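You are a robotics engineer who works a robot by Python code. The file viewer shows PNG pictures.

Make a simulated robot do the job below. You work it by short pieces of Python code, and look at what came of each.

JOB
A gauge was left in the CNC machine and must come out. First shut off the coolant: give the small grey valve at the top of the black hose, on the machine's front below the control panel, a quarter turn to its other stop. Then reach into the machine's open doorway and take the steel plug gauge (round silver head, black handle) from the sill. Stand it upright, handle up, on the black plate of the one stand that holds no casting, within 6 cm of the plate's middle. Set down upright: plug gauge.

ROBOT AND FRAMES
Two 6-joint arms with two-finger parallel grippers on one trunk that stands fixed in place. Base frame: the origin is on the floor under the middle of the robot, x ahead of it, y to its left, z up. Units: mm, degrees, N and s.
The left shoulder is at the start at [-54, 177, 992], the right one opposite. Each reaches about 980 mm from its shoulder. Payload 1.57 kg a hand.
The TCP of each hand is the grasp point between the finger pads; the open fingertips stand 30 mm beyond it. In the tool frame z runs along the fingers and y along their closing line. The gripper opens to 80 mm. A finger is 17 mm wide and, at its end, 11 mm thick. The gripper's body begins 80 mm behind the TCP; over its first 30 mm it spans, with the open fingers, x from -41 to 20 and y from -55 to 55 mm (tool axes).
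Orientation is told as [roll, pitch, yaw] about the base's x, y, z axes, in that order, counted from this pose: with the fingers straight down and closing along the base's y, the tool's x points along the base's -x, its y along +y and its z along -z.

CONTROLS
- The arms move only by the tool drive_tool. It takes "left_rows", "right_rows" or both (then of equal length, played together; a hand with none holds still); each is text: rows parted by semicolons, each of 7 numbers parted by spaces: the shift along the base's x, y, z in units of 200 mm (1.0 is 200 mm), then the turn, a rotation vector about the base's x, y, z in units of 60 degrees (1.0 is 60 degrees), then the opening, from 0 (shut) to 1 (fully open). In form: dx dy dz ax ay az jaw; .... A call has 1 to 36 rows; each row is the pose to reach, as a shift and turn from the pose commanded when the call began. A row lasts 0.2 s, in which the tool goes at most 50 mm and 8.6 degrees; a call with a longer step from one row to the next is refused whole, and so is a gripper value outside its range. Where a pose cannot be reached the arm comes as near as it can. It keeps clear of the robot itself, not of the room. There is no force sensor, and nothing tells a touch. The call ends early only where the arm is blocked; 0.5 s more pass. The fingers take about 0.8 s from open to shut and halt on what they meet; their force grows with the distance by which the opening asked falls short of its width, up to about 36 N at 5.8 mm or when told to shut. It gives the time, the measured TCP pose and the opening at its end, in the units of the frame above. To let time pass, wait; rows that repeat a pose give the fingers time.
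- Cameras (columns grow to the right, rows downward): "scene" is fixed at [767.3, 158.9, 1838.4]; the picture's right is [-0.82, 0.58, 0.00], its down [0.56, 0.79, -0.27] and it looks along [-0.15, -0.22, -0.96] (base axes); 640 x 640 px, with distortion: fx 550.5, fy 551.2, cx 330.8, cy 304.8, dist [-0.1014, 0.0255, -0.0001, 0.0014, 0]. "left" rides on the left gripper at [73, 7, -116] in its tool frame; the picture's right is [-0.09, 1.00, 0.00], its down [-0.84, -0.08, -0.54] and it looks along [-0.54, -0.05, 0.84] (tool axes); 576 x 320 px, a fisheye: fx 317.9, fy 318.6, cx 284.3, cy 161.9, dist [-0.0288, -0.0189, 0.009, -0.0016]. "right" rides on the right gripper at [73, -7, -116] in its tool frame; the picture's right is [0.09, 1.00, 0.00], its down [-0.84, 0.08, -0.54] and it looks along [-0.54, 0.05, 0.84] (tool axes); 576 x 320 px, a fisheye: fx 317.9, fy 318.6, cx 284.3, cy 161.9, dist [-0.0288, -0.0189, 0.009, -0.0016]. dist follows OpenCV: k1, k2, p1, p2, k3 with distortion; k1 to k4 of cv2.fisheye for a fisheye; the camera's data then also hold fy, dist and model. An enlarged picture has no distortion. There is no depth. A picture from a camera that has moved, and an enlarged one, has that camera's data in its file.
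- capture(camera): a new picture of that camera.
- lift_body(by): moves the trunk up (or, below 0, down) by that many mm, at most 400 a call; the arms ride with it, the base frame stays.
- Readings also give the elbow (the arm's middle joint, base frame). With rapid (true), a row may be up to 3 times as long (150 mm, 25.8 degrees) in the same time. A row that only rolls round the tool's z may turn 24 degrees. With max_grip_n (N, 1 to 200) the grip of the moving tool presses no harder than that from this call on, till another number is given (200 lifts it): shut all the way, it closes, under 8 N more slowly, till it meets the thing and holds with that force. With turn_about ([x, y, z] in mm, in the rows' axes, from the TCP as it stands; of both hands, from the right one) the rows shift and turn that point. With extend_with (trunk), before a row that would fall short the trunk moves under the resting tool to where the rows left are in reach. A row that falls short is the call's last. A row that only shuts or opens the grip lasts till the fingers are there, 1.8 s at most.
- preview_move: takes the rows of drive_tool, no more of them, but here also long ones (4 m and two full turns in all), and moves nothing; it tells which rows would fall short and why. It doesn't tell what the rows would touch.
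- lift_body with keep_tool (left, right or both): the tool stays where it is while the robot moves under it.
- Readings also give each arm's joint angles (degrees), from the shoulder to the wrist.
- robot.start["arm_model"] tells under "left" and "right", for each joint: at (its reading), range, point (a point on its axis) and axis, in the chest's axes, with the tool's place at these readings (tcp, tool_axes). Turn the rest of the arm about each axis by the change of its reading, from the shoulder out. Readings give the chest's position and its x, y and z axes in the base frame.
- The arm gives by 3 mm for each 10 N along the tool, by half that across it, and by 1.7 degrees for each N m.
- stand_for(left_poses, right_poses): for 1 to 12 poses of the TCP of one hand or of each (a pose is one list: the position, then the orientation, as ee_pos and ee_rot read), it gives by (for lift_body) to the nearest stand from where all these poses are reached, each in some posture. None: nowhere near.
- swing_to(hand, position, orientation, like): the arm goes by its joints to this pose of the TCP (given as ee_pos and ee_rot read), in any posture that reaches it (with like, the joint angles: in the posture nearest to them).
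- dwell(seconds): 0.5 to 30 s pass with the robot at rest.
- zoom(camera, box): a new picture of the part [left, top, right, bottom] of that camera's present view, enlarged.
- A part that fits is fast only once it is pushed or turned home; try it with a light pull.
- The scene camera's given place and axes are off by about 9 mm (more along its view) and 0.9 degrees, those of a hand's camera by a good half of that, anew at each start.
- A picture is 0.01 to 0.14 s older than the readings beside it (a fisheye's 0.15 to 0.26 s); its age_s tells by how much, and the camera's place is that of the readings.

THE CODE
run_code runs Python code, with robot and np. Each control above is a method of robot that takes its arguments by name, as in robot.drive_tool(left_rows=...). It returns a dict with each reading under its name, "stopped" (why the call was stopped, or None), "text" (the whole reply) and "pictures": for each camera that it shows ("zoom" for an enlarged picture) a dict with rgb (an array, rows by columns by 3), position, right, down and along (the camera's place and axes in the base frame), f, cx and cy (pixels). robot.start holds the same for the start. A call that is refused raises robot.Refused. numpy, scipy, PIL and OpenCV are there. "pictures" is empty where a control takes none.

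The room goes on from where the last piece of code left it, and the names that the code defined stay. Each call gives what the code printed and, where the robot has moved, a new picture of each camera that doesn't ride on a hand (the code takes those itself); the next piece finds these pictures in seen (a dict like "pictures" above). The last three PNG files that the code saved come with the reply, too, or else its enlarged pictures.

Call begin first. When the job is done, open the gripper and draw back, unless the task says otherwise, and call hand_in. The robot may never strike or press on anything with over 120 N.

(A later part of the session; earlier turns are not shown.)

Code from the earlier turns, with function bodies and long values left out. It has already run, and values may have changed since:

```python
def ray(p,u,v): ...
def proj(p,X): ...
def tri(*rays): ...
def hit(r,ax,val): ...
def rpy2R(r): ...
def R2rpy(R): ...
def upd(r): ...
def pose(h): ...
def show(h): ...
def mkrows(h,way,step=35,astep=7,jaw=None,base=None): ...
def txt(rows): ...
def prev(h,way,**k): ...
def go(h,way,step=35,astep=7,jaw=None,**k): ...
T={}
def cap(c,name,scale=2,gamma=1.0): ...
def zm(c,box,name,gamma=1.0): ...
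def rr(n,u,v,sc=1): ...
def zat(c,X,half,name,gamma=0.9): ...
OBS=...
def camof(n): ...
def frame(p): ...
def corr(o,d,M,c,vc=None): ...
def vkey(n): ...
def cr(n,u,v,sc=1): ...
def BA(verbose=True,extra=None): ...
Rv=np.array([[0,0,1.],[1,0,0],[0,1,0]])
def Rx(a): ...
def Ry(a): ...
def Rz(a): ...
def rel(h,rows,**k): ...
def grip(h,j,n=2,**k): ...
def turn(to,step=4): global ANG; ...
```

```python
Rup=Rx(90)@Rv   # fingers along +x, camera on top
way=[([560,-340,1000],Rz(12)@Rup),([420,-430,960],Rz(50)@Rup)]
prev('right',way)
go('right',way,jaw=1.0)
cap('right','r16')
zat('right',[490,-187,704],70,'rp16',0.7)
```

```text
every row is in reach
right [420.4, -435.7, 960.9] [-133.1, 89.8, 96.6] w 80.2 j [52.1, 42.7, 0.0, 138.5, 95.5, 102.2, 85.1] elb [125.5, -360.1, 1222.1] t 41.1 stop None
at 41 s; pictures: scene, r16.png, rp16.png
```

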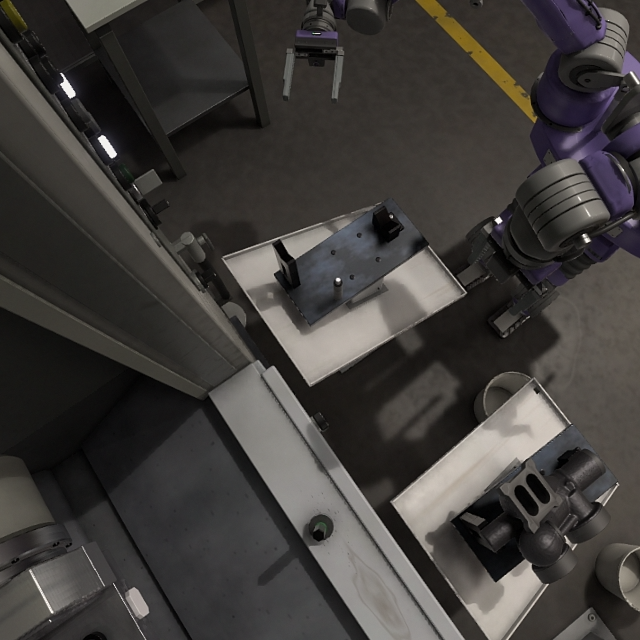

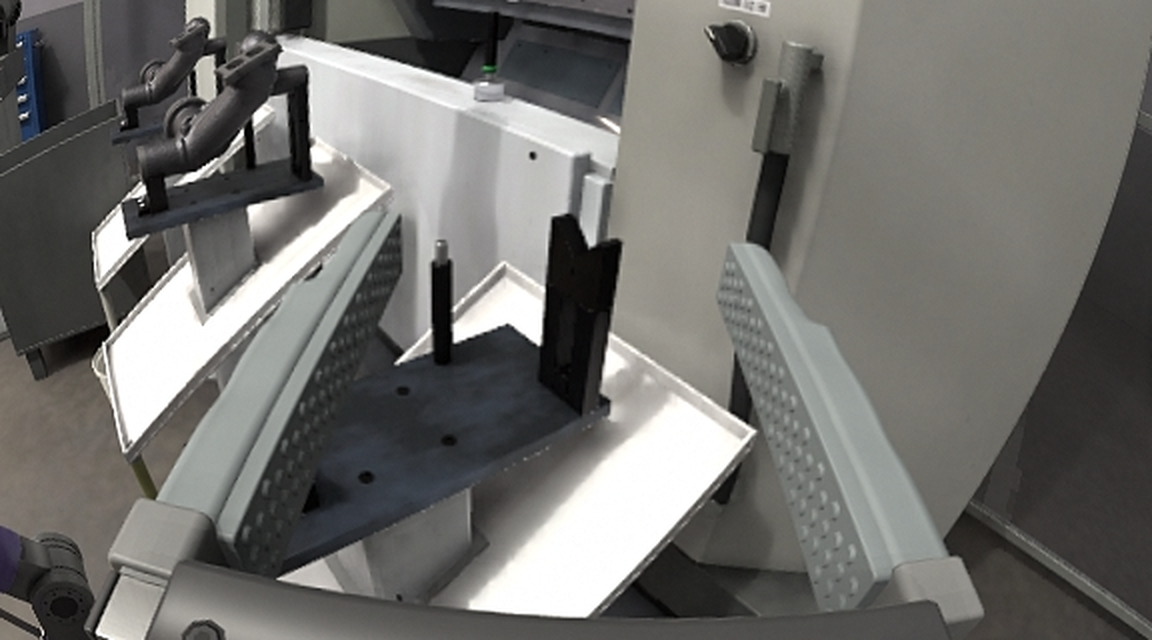

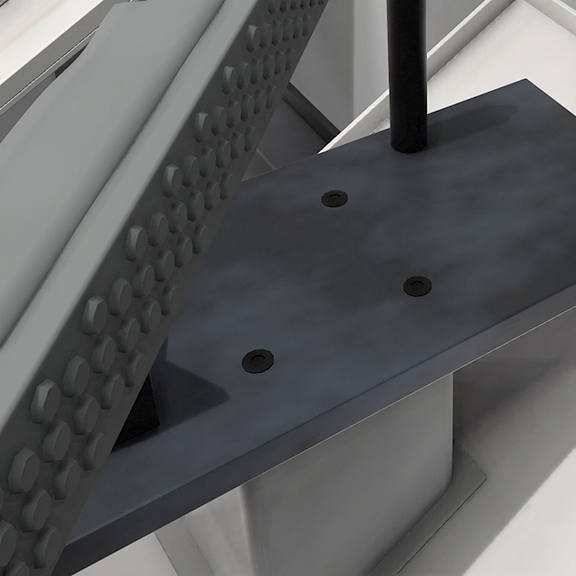

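```python
OBS['h1'].append(('rp16',258,361));OBS['h3'].append(('rp16',417,286));OBS['h4'].append(('rp16',334,199))
OBS['pin'].append(('r16',442,242,2));OBS['screw'].append(('r16',532,155,2));OBS['traycorner'].append(('r16',504,262,2));OBS['traycorner2'].append(('r16',756,430,2))
OBS['pc1']=[('rp16',526,79),('sp0',193,495),('r0',641,331,2)]
OBS['pc2']=[('r16',610,401,2),('sp0',77,334)]
OBS['pc3']=[('sp0',571,239),('r0',694,16,2)]
OBS['lab_a'].append(('rv15',232,28))
BA()
print('pc4',hit(cr('sp0',449,89),2,703))
print('casting flange',tri(cr('s0',527,492),cr('r16',247,62,2),cr('l0',1007,222,2)))
print('casting end',tri(cr('s0',540,545),cr('r16',260,40,2),cr('l0',980,295,2)))
print('gauge base',tri(cr('sg0',328,296),cr('rg1',168,263),cr('r16',489,84,2)))
print('small V',tri(cr('sp0',428,118),cr('r0',555,92,2)),tri(cr('sp0',480,180),cr('r0',627,100,2)))
Rg=Rz(-5)@rpy2R([0,-62,0])
prev('left',[([600,190,1080],Rz(-5)@rpy2R([0,-40,0])),([740,232,990],Rg),([864,221,928],Rg),([864,221,1000],Rg)])
```

```text
{'left': array([ 1.85,  0.88,  9.74, -0.05,  0.59, -0.28]), 'right': array([ 2.28,  1.57,  1.49,  0.28, -0.01, -0.11]), 'scene': array([-10.88,  -0.02,   0.27,   0.85,  -0.7 ,   0.08])}
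[[-0.64 -0.77 -0.32 -0.13  0.62 -0.05]
 [-0.41  0.16  0.13 -0.11  0.05  0.15]
 [ 0.91  0.47  0.37  0.21 -0.24 -0.83]
 [ 0.25  0.23  0.18  0.06 -0.06  0.03]
 [-0.17 -0.12  0.22  0.06 -0.05 -0.03]
 [-0.07  0.18 -0.65 -0.01  0.14  0.04]
 [-0.32 -0.1   0.02 -0.06  0.1   0.04]
 [ 0.08  0.03 -0.09  0.02 -0.    0.03]
 [ 0.47 -0.17  0.04 -0.02 -0.08 -0.8 ]]
lab_a [ 801.88 -239.81 1014.01] [0.3, 0.4, 0.2, 0.3, 0.3, 0.4]
lab_b [ 801.47 -239.65 1027.16] [0.2, 0.1, 0.2, 0.1]
lab_c [ 799.68 -189.82 1014.62] [0.0, 0.0]
lab_d [ 799.43 -189.78 1027.57] [0.0, 0.0]
mark_a [ 768.87 -212.1   987.18] [0.3, 0.2, 0.4, 0.3, 0.3]
lev_end [ 743.92 -235.87  964.23] [0.3, 0.4, 0.9, 0.3, 0.5, 0.2, 0.1]
lev_root [ 744.95 -293.93  964.13] [0.3, 0.7, 0.5, 0.7, 0.6, 0.3]
cap_tip [ 767.52 -285.59 1000.12] [0.4, 0.4, 0.5, 0.1]
screw [766.97   0.   821.23] [1.1, 1.0, 2.7, 1.9, 1.3, 1.9]
pscrew1 [ 798.95 -248.26 1086.69] [1.5, 0.6, 0.7, 0.9, 1.2]
pscrew2 [ 795.32 -170.7  1086.92] [0.3, 0.3]
gtop [859.86 221.62 960.04] [1.1, 1.4, 0.6, 2.8]
traycorner [730.73  -8.2  701.39] [1.3, 0.5, 1.3, 2.0, 2.2]
traycorner3 [731.26 271.82 700.07] [2.7, 2.8, 5.8, 0.6]
traycorner2 [ 730.36 -355.32  703.26] [0.9, 1.0, 0.2]
vba [ 642.93 -254.89  850.81] [0.6, 0.6]
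vbb [ 643.16 -199.33  849.37] [0.3, 0.2, 0.2]
pin [ 573.51 -131.19  815.09] [0.2, 1.0, 1.4, 0.9]
h1 [ 453.14 -221.15  702.86] [1.6, 0.3, 0.8, 0.9]
h2 [ 453.06 -149.74  705.17] [0.6, 0.3, 0.5]
h3 [ 523.65 -220.93  702.53] [0.9, 0.1, 0.6, 0.4]
h4 [ 523.44 -150.34  702.75] [1.0, 0.3, 0.6, 0.8]
ftip_low [ 710.64 -252.85  945.04] [0.0, 0.0]
ftip_up [ 712.01 -253.81  981.49] [0.3, 0.3]
pc1 [ 657.94 -115.33  701.08] [0.6, 0.4, 0.8]
pc2 [ 658.4  -255.04  702.34] [0.8, 0.8]
pc3 [ 338.43 -113.92  702.86] [0.1, 0.1]
pc4 [ 338.35 -255.93  703.  ]
casting flange (array([546.41, 373.59, 903.17]), [5.2, 1.9, 3.8])
casting end (array([590.78, 408.28, 917.36]), [32.2, 19.9, 44.1])
gauge base (array([858.64, 221.49, 855.14]), [0.6, 2.7, 3.3])
small V (array([ 399.27, -219.49,  792.56]), [5.2, 5.2]) (array([ 399.11, -165.85,  790.98]), [6.9, 6.9])
every row is in reach
at 41 s; pictures: scene
```

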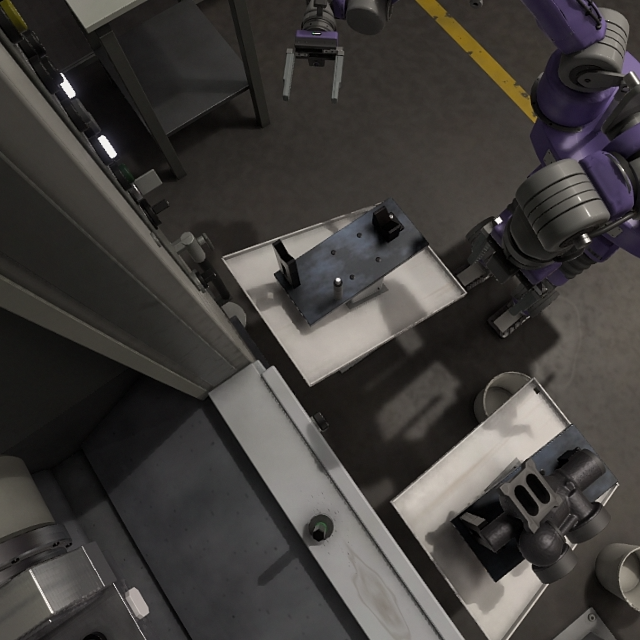

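```python
go('left',[([660,130,1030],Rz(15)@rpy2R([0,-40,0]))])
cap('left','l1')
zat('left',[860,221,900],55,'lg1',0.9)
go('left',[([740,232,960],Rg)])
cap('left','l2')
zat('left',[860,221,900],80,'lg2',0.9)
```

```text
left [660.8, 129.9, 1030.1] [-0.4, -40.1, 15.2] w 79.7 j [-8.6, 23.0, 0.0, 95.6, -21.8, 46.1, 33.3] elb [126.3, 158.6, 1286.1] t 43.2 stop None
left [740.2, 232.5, 958.8] [0.6, -61.8, -5.4] w 79.7 j [7.0, 35.4, 0.0, 113.1, 28.4, 22.9, -31.5] elb [180.6, 199.2, 1244.2] t 44.7 stop None
at 45 s; pictures: scene, lg1.png, l2.png, lg2.png
```

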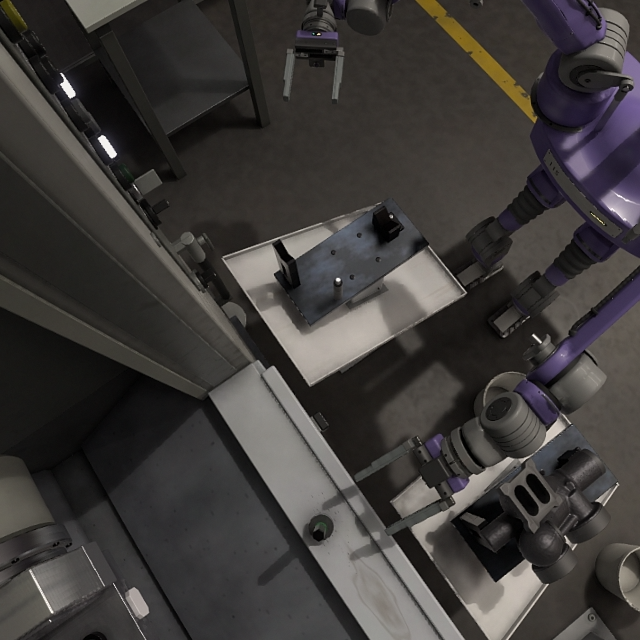

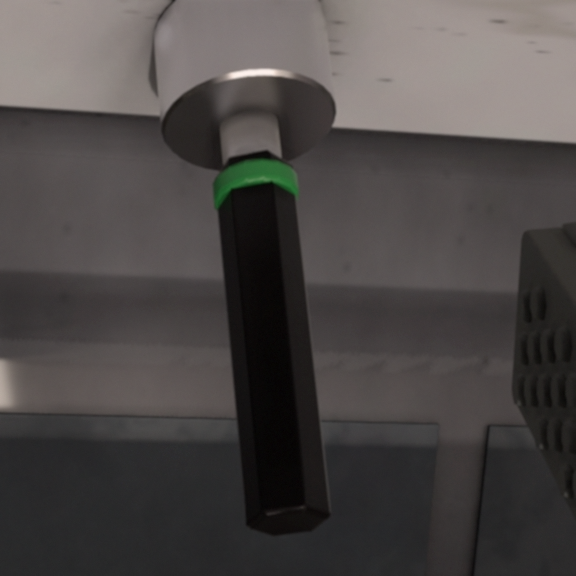

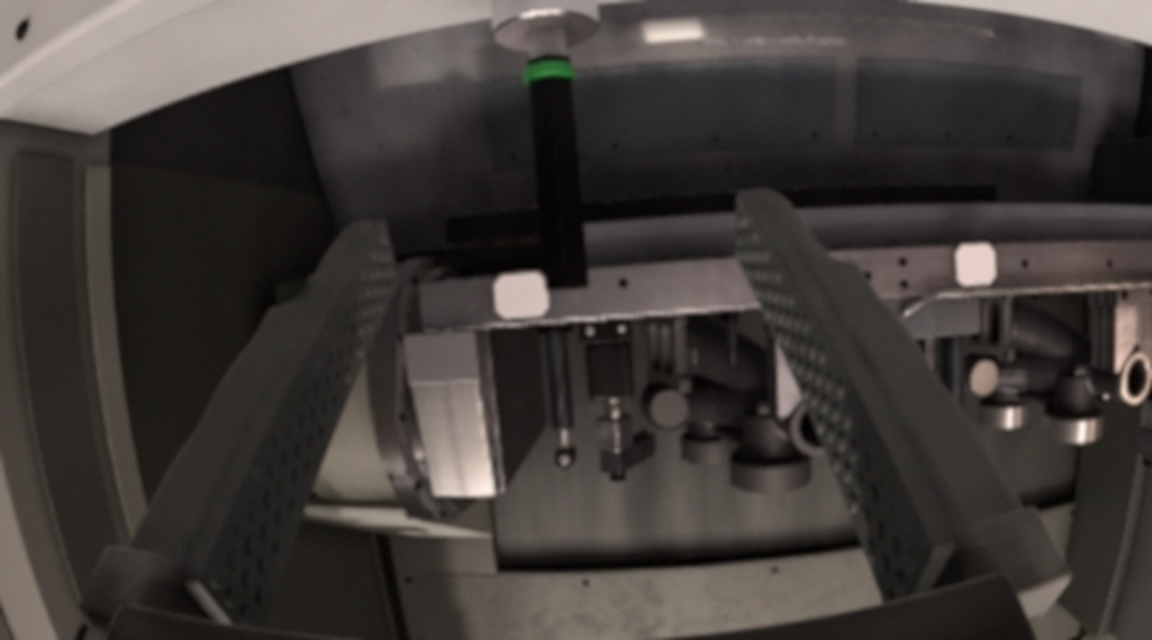

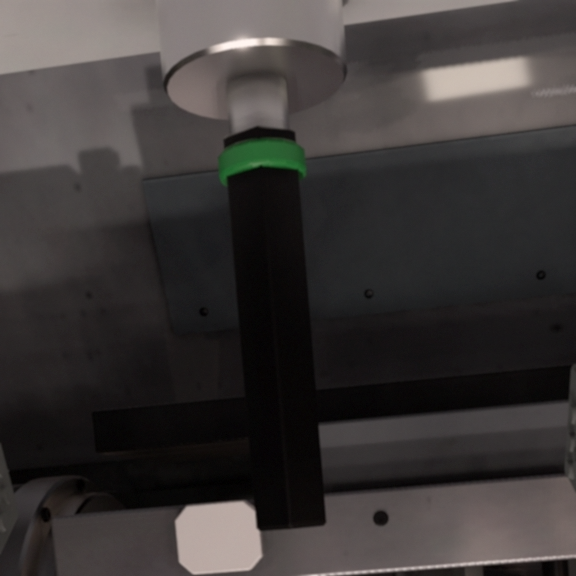

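```python
OBS['gtop']+=[('lg1',288,520),('lg2',291,526)]
OBS['ghead']=[('lg1',249,119),('lg2',256,81),('rg1',169,263),('sg0',328,298)]
OBS['screw2']=[('l0',687,271,2)]
del OBS['screw2']
BA()
zm('scene',[290,440,450,600],'sg2',0.7)
zm('left',[170,70,400,170],'lf2',0.6)
c,p,R=T['lg2']
for k in('gtop','ghead'):
    X=tri(*[cr(*x) for x in OBS[k]])[0];print(k,X,R.T@(X-p))
```

```text
{'left': array([ 1.48,  2.03, 12.2 ,  0.02,  0.46, -0.27]), 'right': array([ 2.35,  1.85,  2.06,  0.34, -0.02, -0.22]), 'scene': array([-10.55,  -0.74,   4.54,   0.86,  -0.73,   0.05])}
[[-0.58 -0.74 -0.3  -0.15  0.65 -0.03]
 [-0.46  0.15  0.05 -0.11  0.07  0.15]
 [ 0.93  0.47  0.34  0.22 -0.21 -0.77]
 [ 0.21  0.27  0.23  0.06 -0.07  0.04]
 [-0.25 -0.08  0.28  0.05 -0.07 -0.02]
 [-0.07  0.19 -0.65 -0.01  0.14  0.04]
 [-0.23 -0.19 -0.04 -0.09  0.09  0.01]
 [-0.06  0.08 -0.13  0.02  0.05  0.04]
 [ 0.47 -0.18 -0.01 -0.04 -0.07 -0.82]
 [ 0.12 -0.09  0.26  0.03 -0.06 -0.03]
 [ 0.05  0.06 -0.1  -0.01  0.02  0.01]]
lab_a [ 801.07 -239.72 1013.77] [0.3, 0.4, 0.3, 0.3, 0.3, 0.4]
lab_b [ 800.66 -239.53 1026.89] [0.2, 0.1, 0.2, 0.1]
lab_c [ 798.88 -189.85 1014.28] [0.0, 0.0]
lab_d [ 798.65 -189.78 1027.19] [0.0, 0.0]
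mark_a [ 768.12 -212.19  987.03] [0.2, 0.1, 0.4, 0.3, 0.3]
lev_end [ 743.22 -235.92  964.25] [0.3, 0.4, 0.9, 0.3, 0.5, 0.2, 0.1]
lev_root [ 744.44 -293.8   964.23] [0.3, 0.6, 0.5, 0.7, 0.6, 0.3]
cap_tip [ 766.73 -285.38 1000.09] [0.4, 0.4, 0.5, 0.1]
screw [765.82  -1.1  821.35] [0.9, 1.0, 2.8, 2.0, 1.3, 1.9]
pscrew1 [ 798.3  -248.01 1086.2 ] [1.4, 0.7, 0.7, 0.9, 1.1]
pscrew2 [ 794.65 -170.6  1086.33] [0.3, 0.3]
gtop [858.15 219.6  959.11] [0.8, 1.7, 0.8, 2.9, 0.1, 0.1]
traycorner [729.75  -9.45 701.82] [1.4, 0.5, 1.4, 2.1, 2.2]
traycorner3 [730.04 269.79 699.72] [2.8, 2.6, 5.8, 0.9]
traycorner2 [ 729.83 -355.42  704.01] [1.0, 1.2, 0.2]
vba [ 642.98 -255.21  850.69] [0.6, 0.6]
vbb [ 642.39 -199.82  850.06] [0.3, 0.2, 0.2]
pin [ 573.38 -131.85  815.14] [0.3, 1.1, 1.3, 0.8]
h1 [ 453.37 -221.89  703.01] [1.5, 0.3, 0.7, 0.9]
h2 [ 453.28 -150.68  705.15] [0.4, 0.2, 0.3]
h3 [ 523.68 -221.6   702.8 ] [0.8, 0.1, 0.5, 0.4]
h4 [ 523.43 -151.19  702.99] [0.9, 0.3, 0.6, 0.8]
ftip_low [ 710.05 -252.83  945.23] [0.0, 0.0]
ftip_up [ 711.42 -253.76  981.47] [0.4, 0.4]
pc1 [ 657.41 -116.21  701.55] [0.7, 0.5, 0.9]
pc2 [ 658.05 -255.45  702.89] [0.7, 0.7]
pc3 [ 338.72 -115.08  702.55] [0.3, 0.3]
ghead [858.3  219.52 855.55] [0.2, 0.3, 0.6, 0.4]
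gtop [858.15 219.6  959.11] [-56.34  -2.83 104.39]
ghead [858.3  219.52 855.55] [ 34.85  -3.41 153.46]
at 45 s; pictures: sg2.png, lf2.png
```

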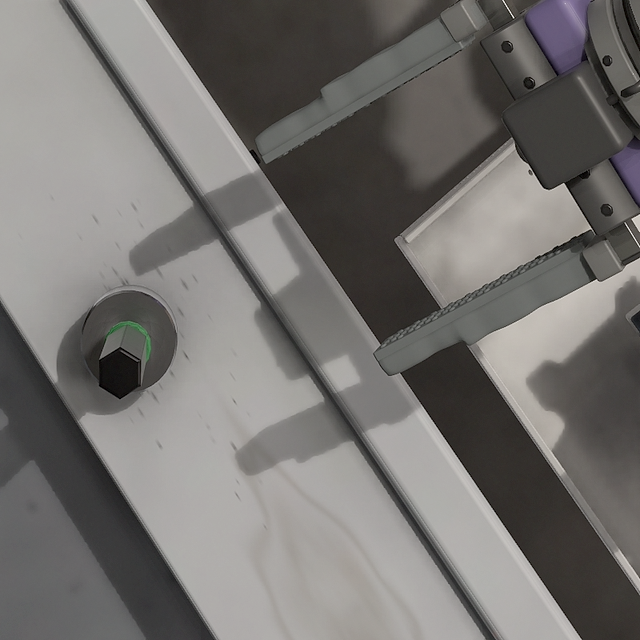

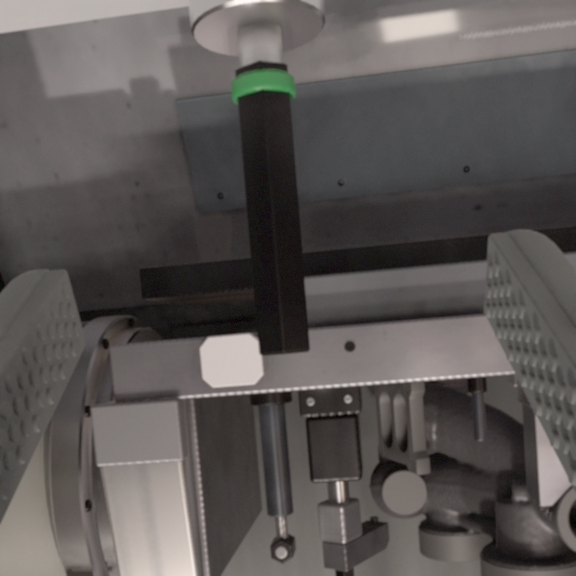

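```python
p,R=pose('left')
for s_,uv in((-1,(263,163)),(1,(374,353))):
    X=p+R@np.array([-7.5,40*s_,30]); print(X,hit(cr('sg2',*uv),2,X[2]))
go('left',[([820,223,935],Rg)],step=20)
upd(robot.dwell(seconds=0.5));show('left')
zm('scene',[280,450,420,590],'sg3',0.7)
cap('left','l3',gamma=0.7)
```

```text
[766.68 190.14 951.04] [767.93 189.28 951.04]
[773.47 269.85 951.43] [773.83 271.84 951.43]
left [820.2, 220.1, 934.2] [0.2, -62.2, -5.0] w 79.7 j [5.1, 50.1, 0.0, 104.3, 25.1, 21.8, -27.6] elb [236.6, 203.6, 1171.2] t 46.1 stop None
left [820.1, 219.6, 934.6] [0.1, -62.2, -5.0] w 79.7 j [5.1, 50.0, 0.0, 104.5, 25.1, 21.8, -27.6] elb [234.9, 201.9, 1175.1] t 46.6 stop None
at 47 s; pictures: scene, sg3.png, l3.png
```

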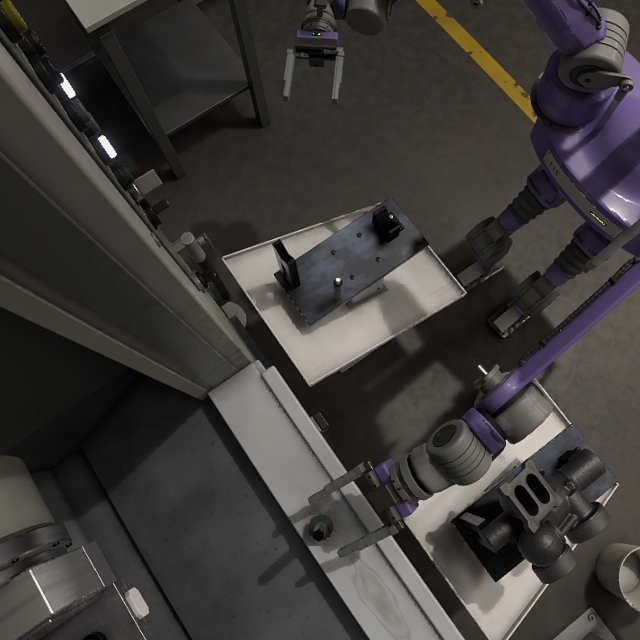

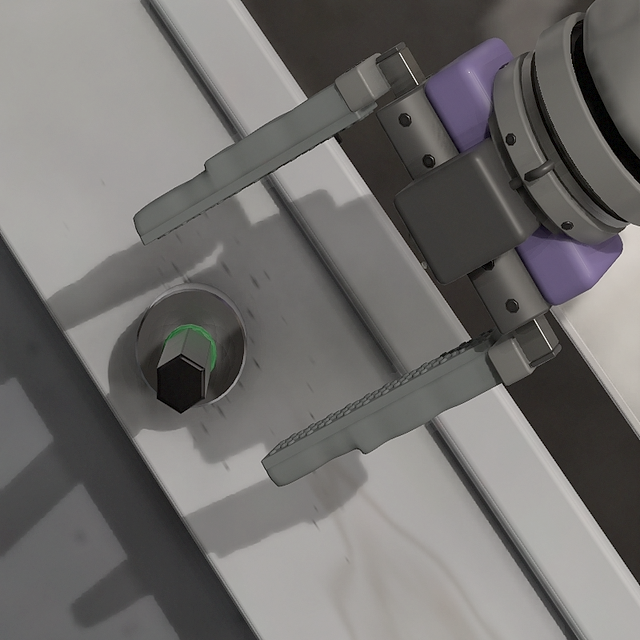

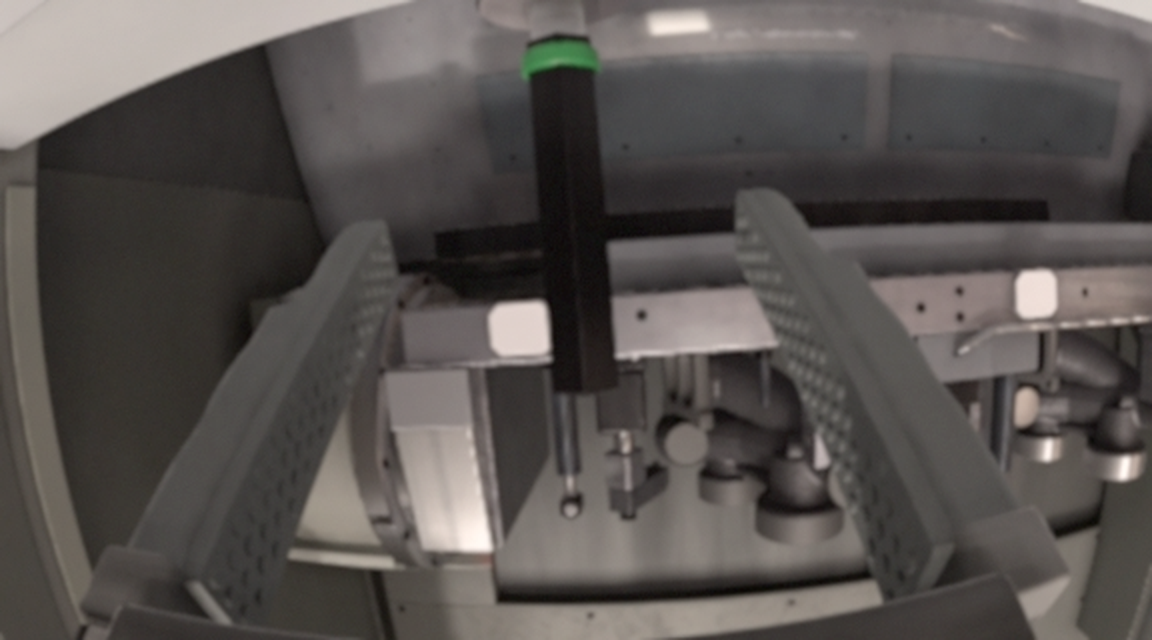

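```python
go('left',[([858,219.3,924],Rg)],step=10)
upd(robot.dwell(seconds=0.5));show('left')
zm('scene',[270,460,410,600],'sg4',0.7)
cap('left','l4',gamma=0.7)
```

```text
left [858.4, 220.9, 924.1] [0.1, -62.2, -5.0] w 79.7 j [4.9, 59.3, 0.0, 97.1, 24.8, 21.8, -27.2] elb [260.0, 202.0, 1123.6] t 47.9 stop None
left [858.2, 221.1, 924.0] [0.1, -62.2, -5.0] w 79.7 j [5.0, 59.2, 0.0, 97.2, 24.8, 21.7, -27.2] elb [263.0, 203.0, 1125.4] t 48.4 stop None
at 48 s; pictures: scene, sg4.png, l4.png
```

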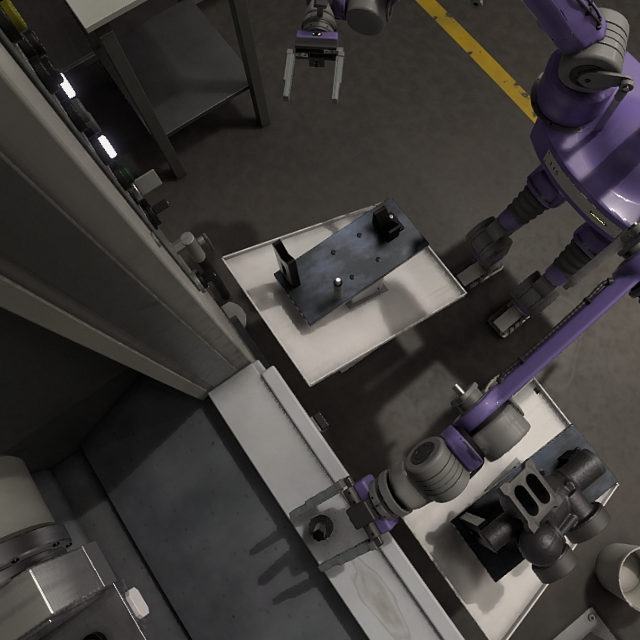

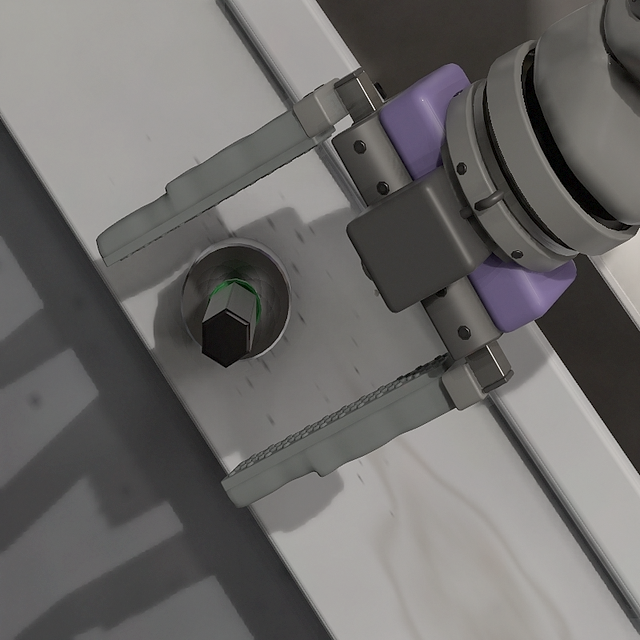

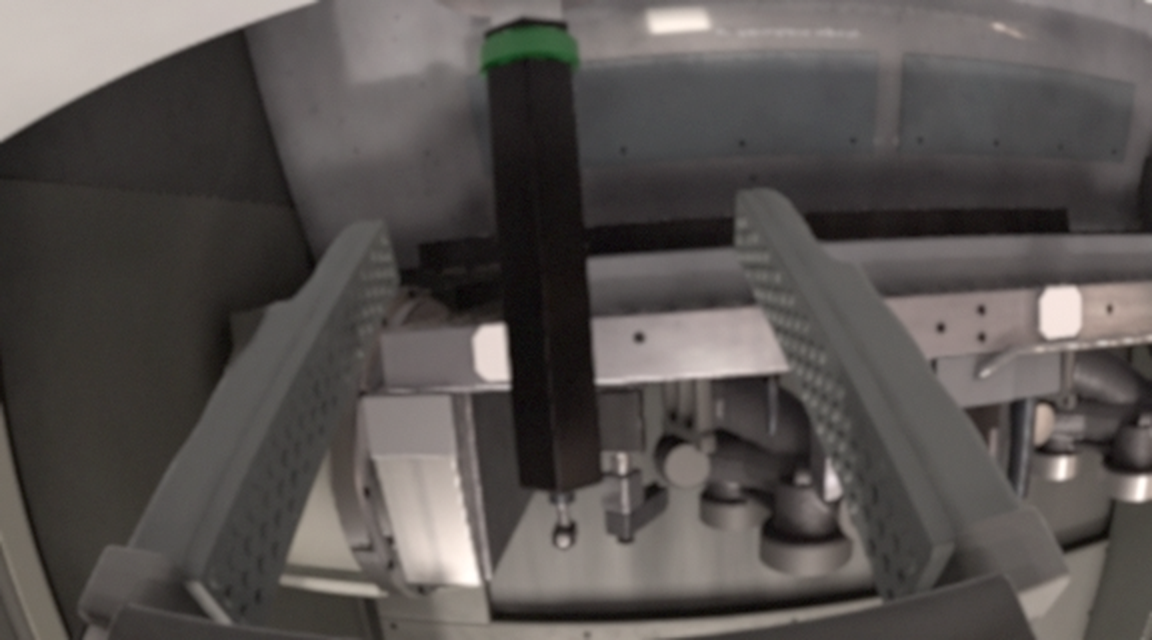

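```python
grip('left',0.35,4)
zm('scene',[290,500,350,560],'sg5',0.7)
cap('left','l5',gamma=0.7)
```

```text
left [857.7, 221.6, 924.9] [-0.6, -61.9, -4.6] w 28.1 j [5.1, 59.3, 0.0, 96.9, 26.1, 22.3, -28.4] elb [261.6, 202.0, 1124.7] t 49.9 stop None
at 50 s; pictures: scene, sg5.png, l5.png
```

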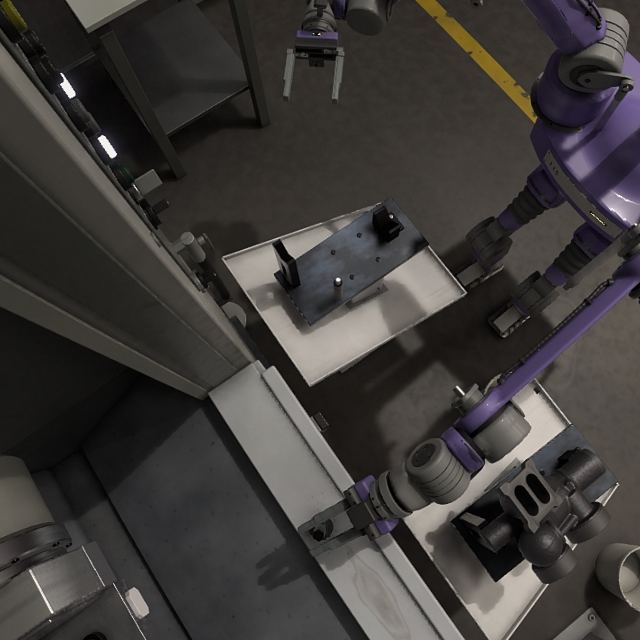

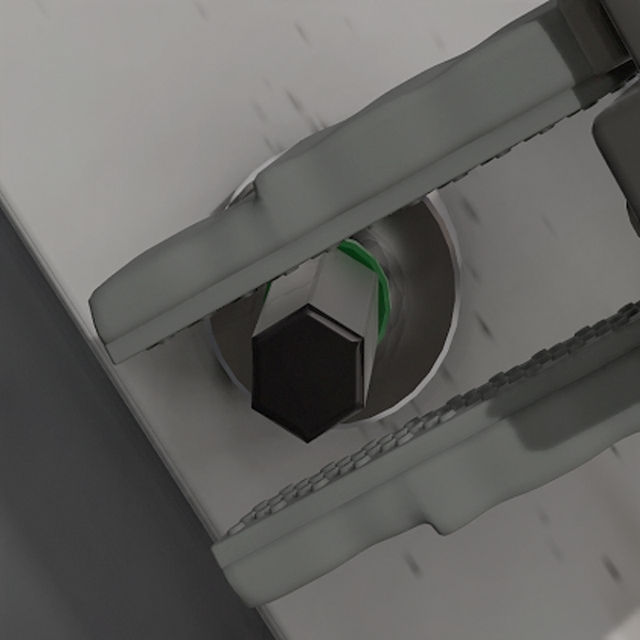

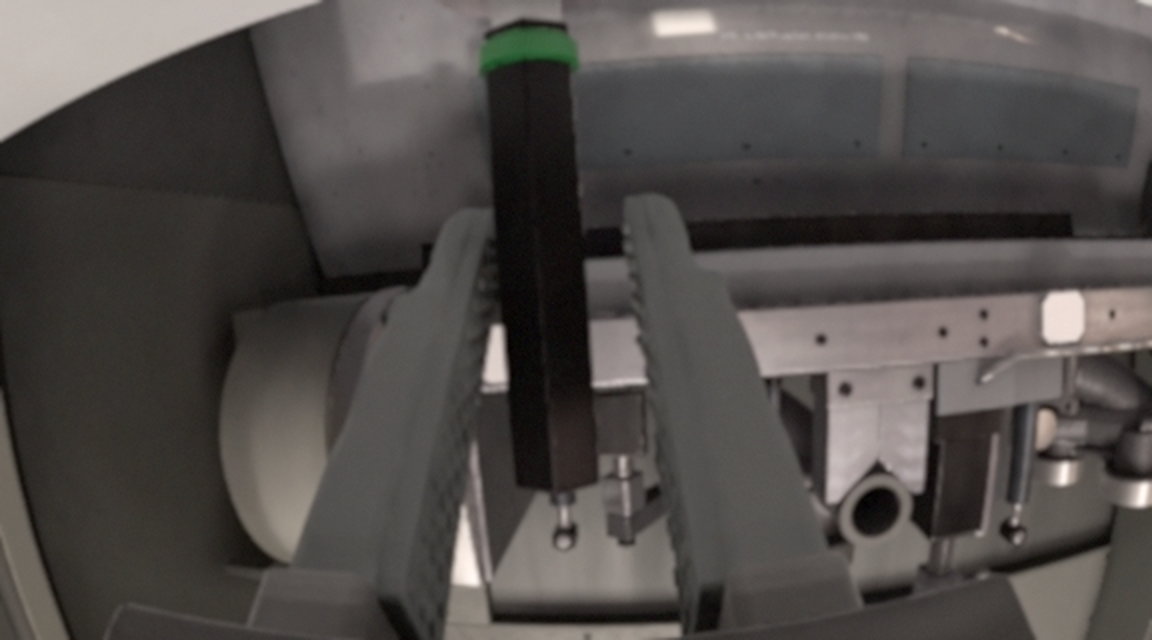

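```python
rel('left',[[0,-1.5/200,0,0,0,0,0.35],[0,-3/200,0,0,0,0,0.35]])
cap('left','l6',gamma=0.7)
```

```text
left [856.3, 217.5, 925.3] [-0.6, -62.0, -4.7] w 28.1 j [4.8, 59.0, 0.0, 97.2, 25.5, 22.1, -27.7] elb [262.3, 202.0, 1125.9] t 50.8 stop None
at 51 s; pictures: scene, l6.png
```

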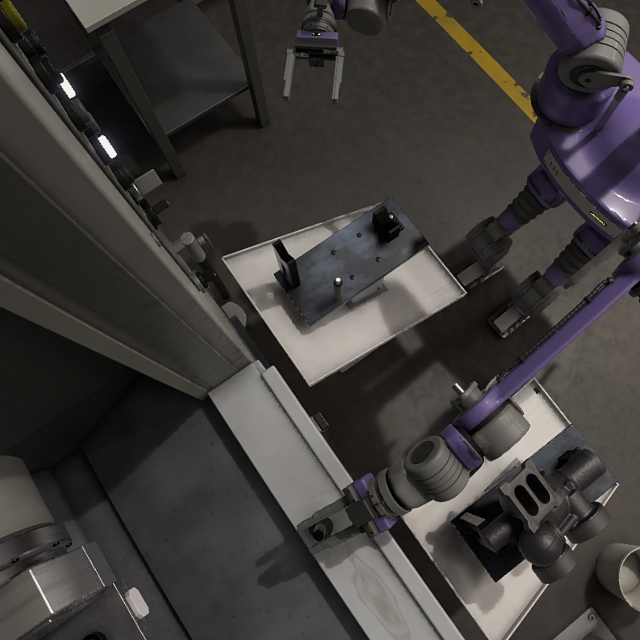

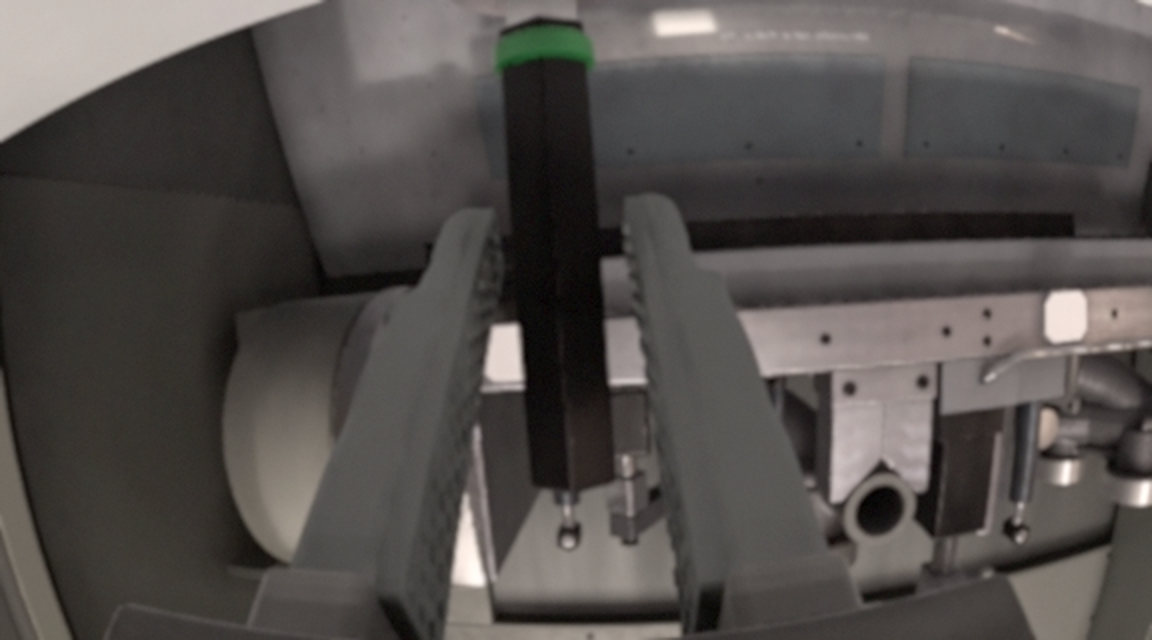

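```python
grip('left',0.22,3)
grip('left',0.0,4)
cap('left','l7',gamma=0.7)
GP=pose('left')
rel('left',[[0,0,z/200,0,0,0,0] for z in(4,10,20,30)])
cap('left','l8',gamma=0.7)
zat('right',[858,219,900],45,'rg8',0.9)
```

```text
left [856.3, 217.6, 925.3] [-0.4, -61.9, -4.9] w 18.9 j [4.8, 59.0, 0.0, 97.2, 25.3, 22.1, -27.7] elb [262.3, 202.0, 1125.9] t 51.9 stop None
left [856.3, 217.6, 925.3] [-0.3, -62.0, -4.9] w 18.8 j [4.8, 59.0, 0.0, 97.2, 25.3, 22.1, -27.7] elb [262.3, 202.0, 1125.9] t 53.1 stop None
left [856.7, 218.9, 954.7] [-0.3, -61.9, -5.0] w 18.8 j [4.9, 56.7, 0.0, 93.8, 25.4, 22.2, -27.8] elb [252.0, 201.0, 1140.1] t 54.3 stop None
at 54 s; pictures: scene, l7.png, l8.png, rg8.png
```

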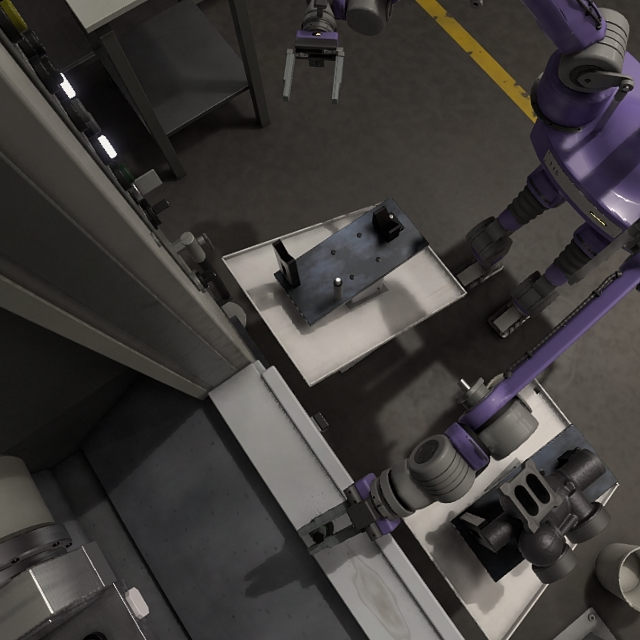

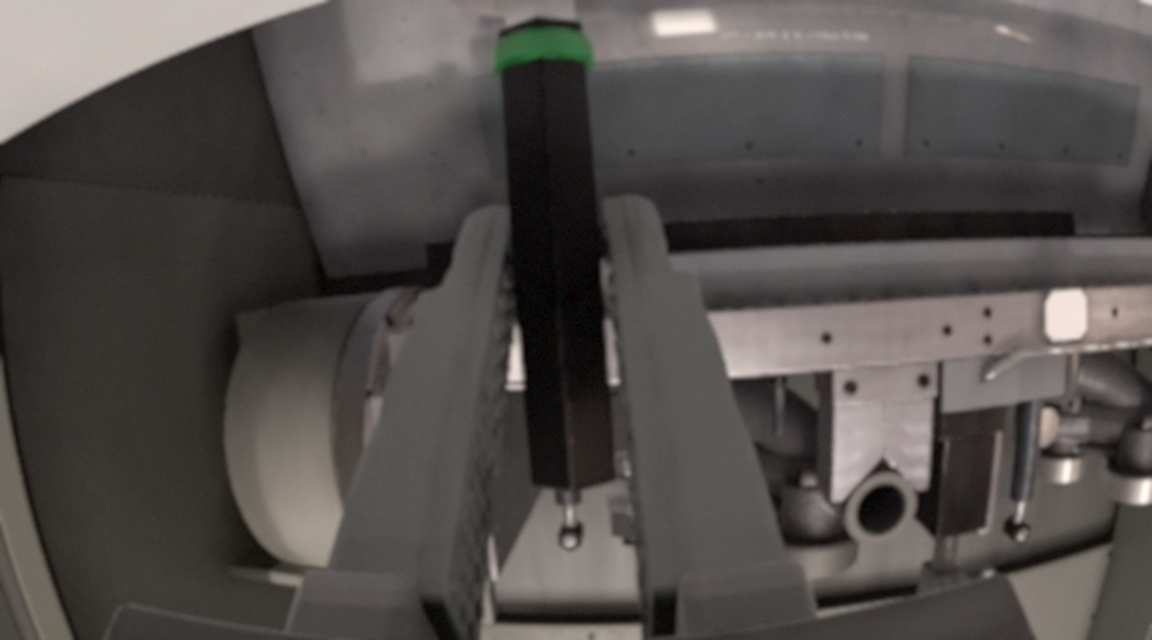

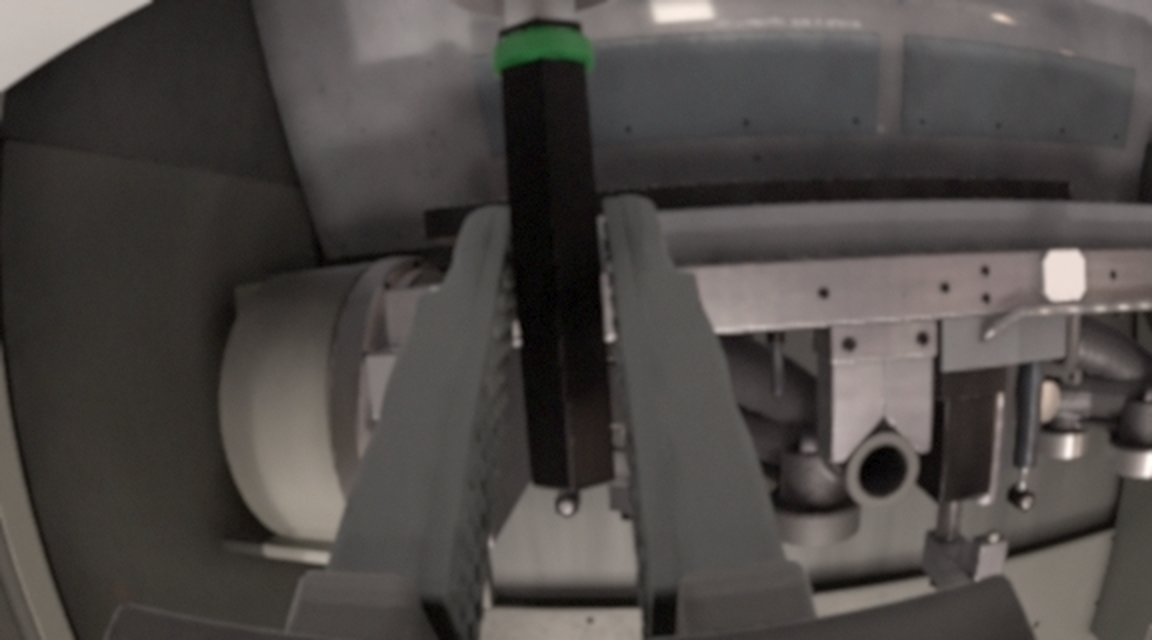

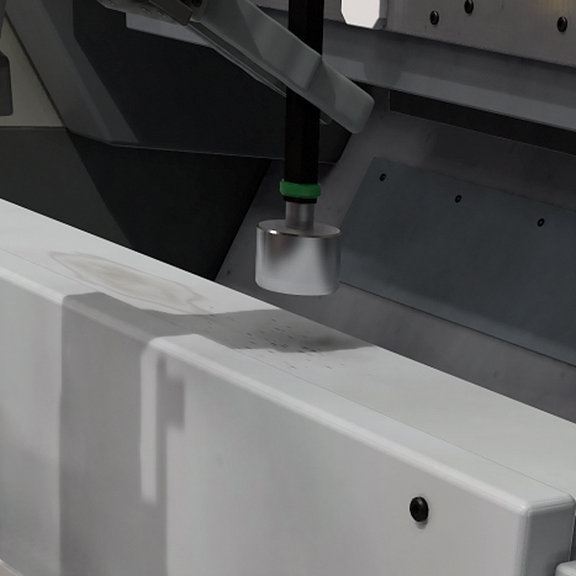

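```python
def Ryaw(y): return Rz(y+5)@Rg
way=[([850,219,1005],Rg),([700,170,1010],Ryaw(-10)),([570,20,1000],Ryaw(-35))]
prev('left',way+[([497,-185,960],Ryaw(-62)),([497,-185,795],Ryaw(-62))])
go('left',way,step=20,astep=5)
prev('right',[([420,-440,830],Rz(50)@Rup)])
go('right',[([420,-440,830],Rz(50)@Rup)],jaw=0.05)
cap('right','r17')
cap('left','l9',gamma=0.7)
```

```text
every row is in reach
left [570.0, 21.0, 1001.4] [0.2, -62.1, -34.9] w 18.8 j [-5.7, 12.1, 0.0, 120.0, 49.6, 33.7, -59.8] elb [62.4, 167.2, 1316.8] t 59.0 stop None
every row is in reach
right [418.4, -436.5, 828.7] [106.8, 89.8, -23.0] w 56.9 j [50.7, 61.8, 0.0, 151.3, 95.4, 101.2, 84.4] elb [156.6, -412.0, 1125.3] t 60.3 stop None
at 62 s; pictures: scene, r17.png, l9.png
```

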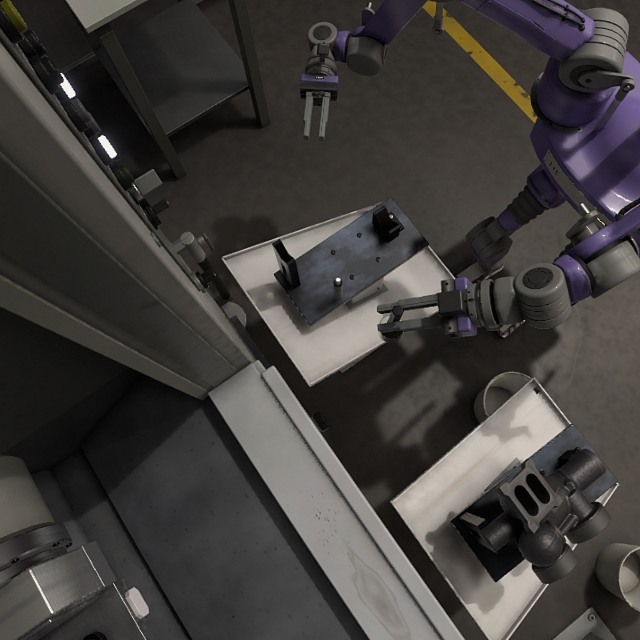

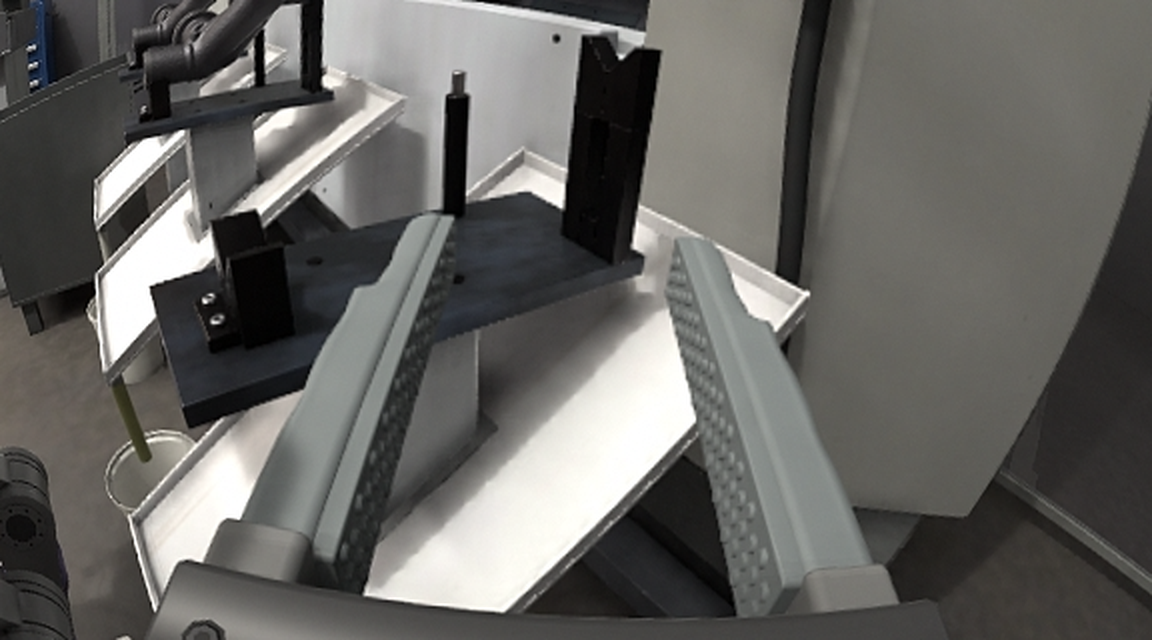

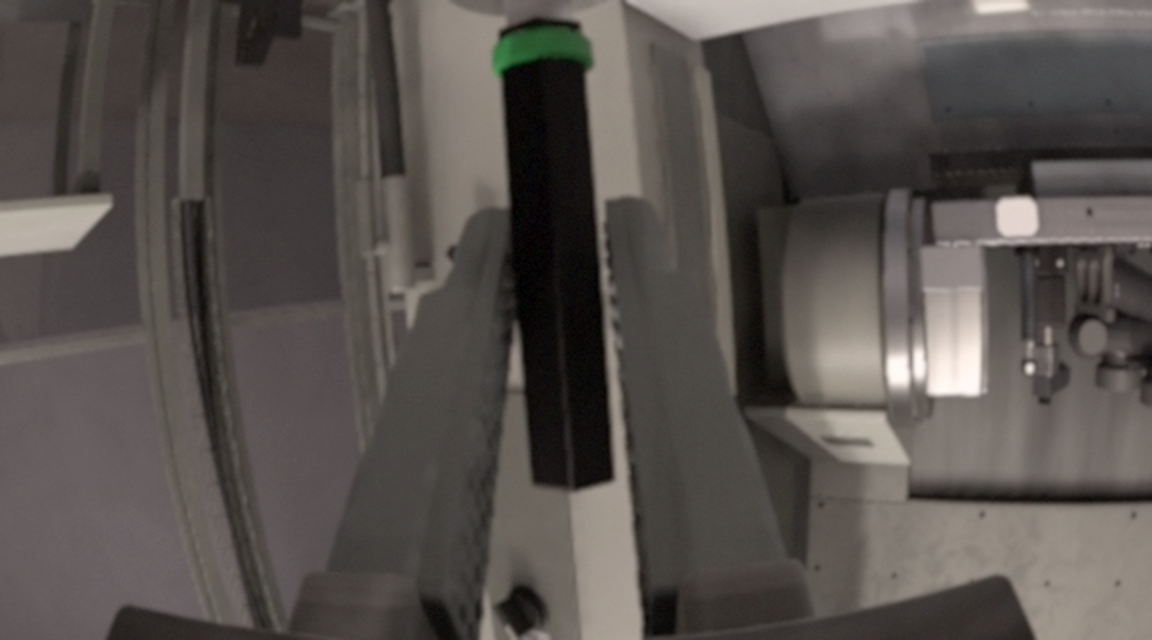

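```python
print('smallV top',hit(cr('r17',283,246,2),1,-212),hit(cr('r17',256,210,2),1,-158))
go('left',[([497,-185,970],Ryaw(-62)),([497,-185,840],Ryaw(-62))],step=20,astep=5)
upd(robot.dwell(seconds=0.5));show('left');show('right')
cap('right','r18')
zat('right',[497,-185,745],50,'rp18',0.7)
zm('scene',[290,180,450,340],'sp18',0.7)
```

```text
smallV top [ 418.08 -212.    750.04] [ 416.16 -158.    752.77]
left [497.8, -186.3, 840.0] [0.4, -62.0, -62.2] w 18.8 j [-22.6, 38.2, 0.0, 143.4, 52.9, 42.1, -68.8] elb [176.6, 94.9, 1232.5] t 67.0 stop None
left [497.6, -185.9, 840.3] [0.4, -62.0, -62.2] w 18.8 j [-22.5, 38.1, 0.0, 143.4, 52.9, 42.2, -68.8] elb [176.6, 94.9, 1232.5] t 67.5 stop None
right [418.4, -436.3, 828.8] [122.2, 89.7, -7.7] w 4.3 j [50.7, 61.8, 0.0, 151.4, 95.4, 101.1, 84.6] elb [159.8, -407.2, 1126.4] t 67.5 stop None
at 67 s; pictures: scene, r18.png, rp18.png, sp18.png
```

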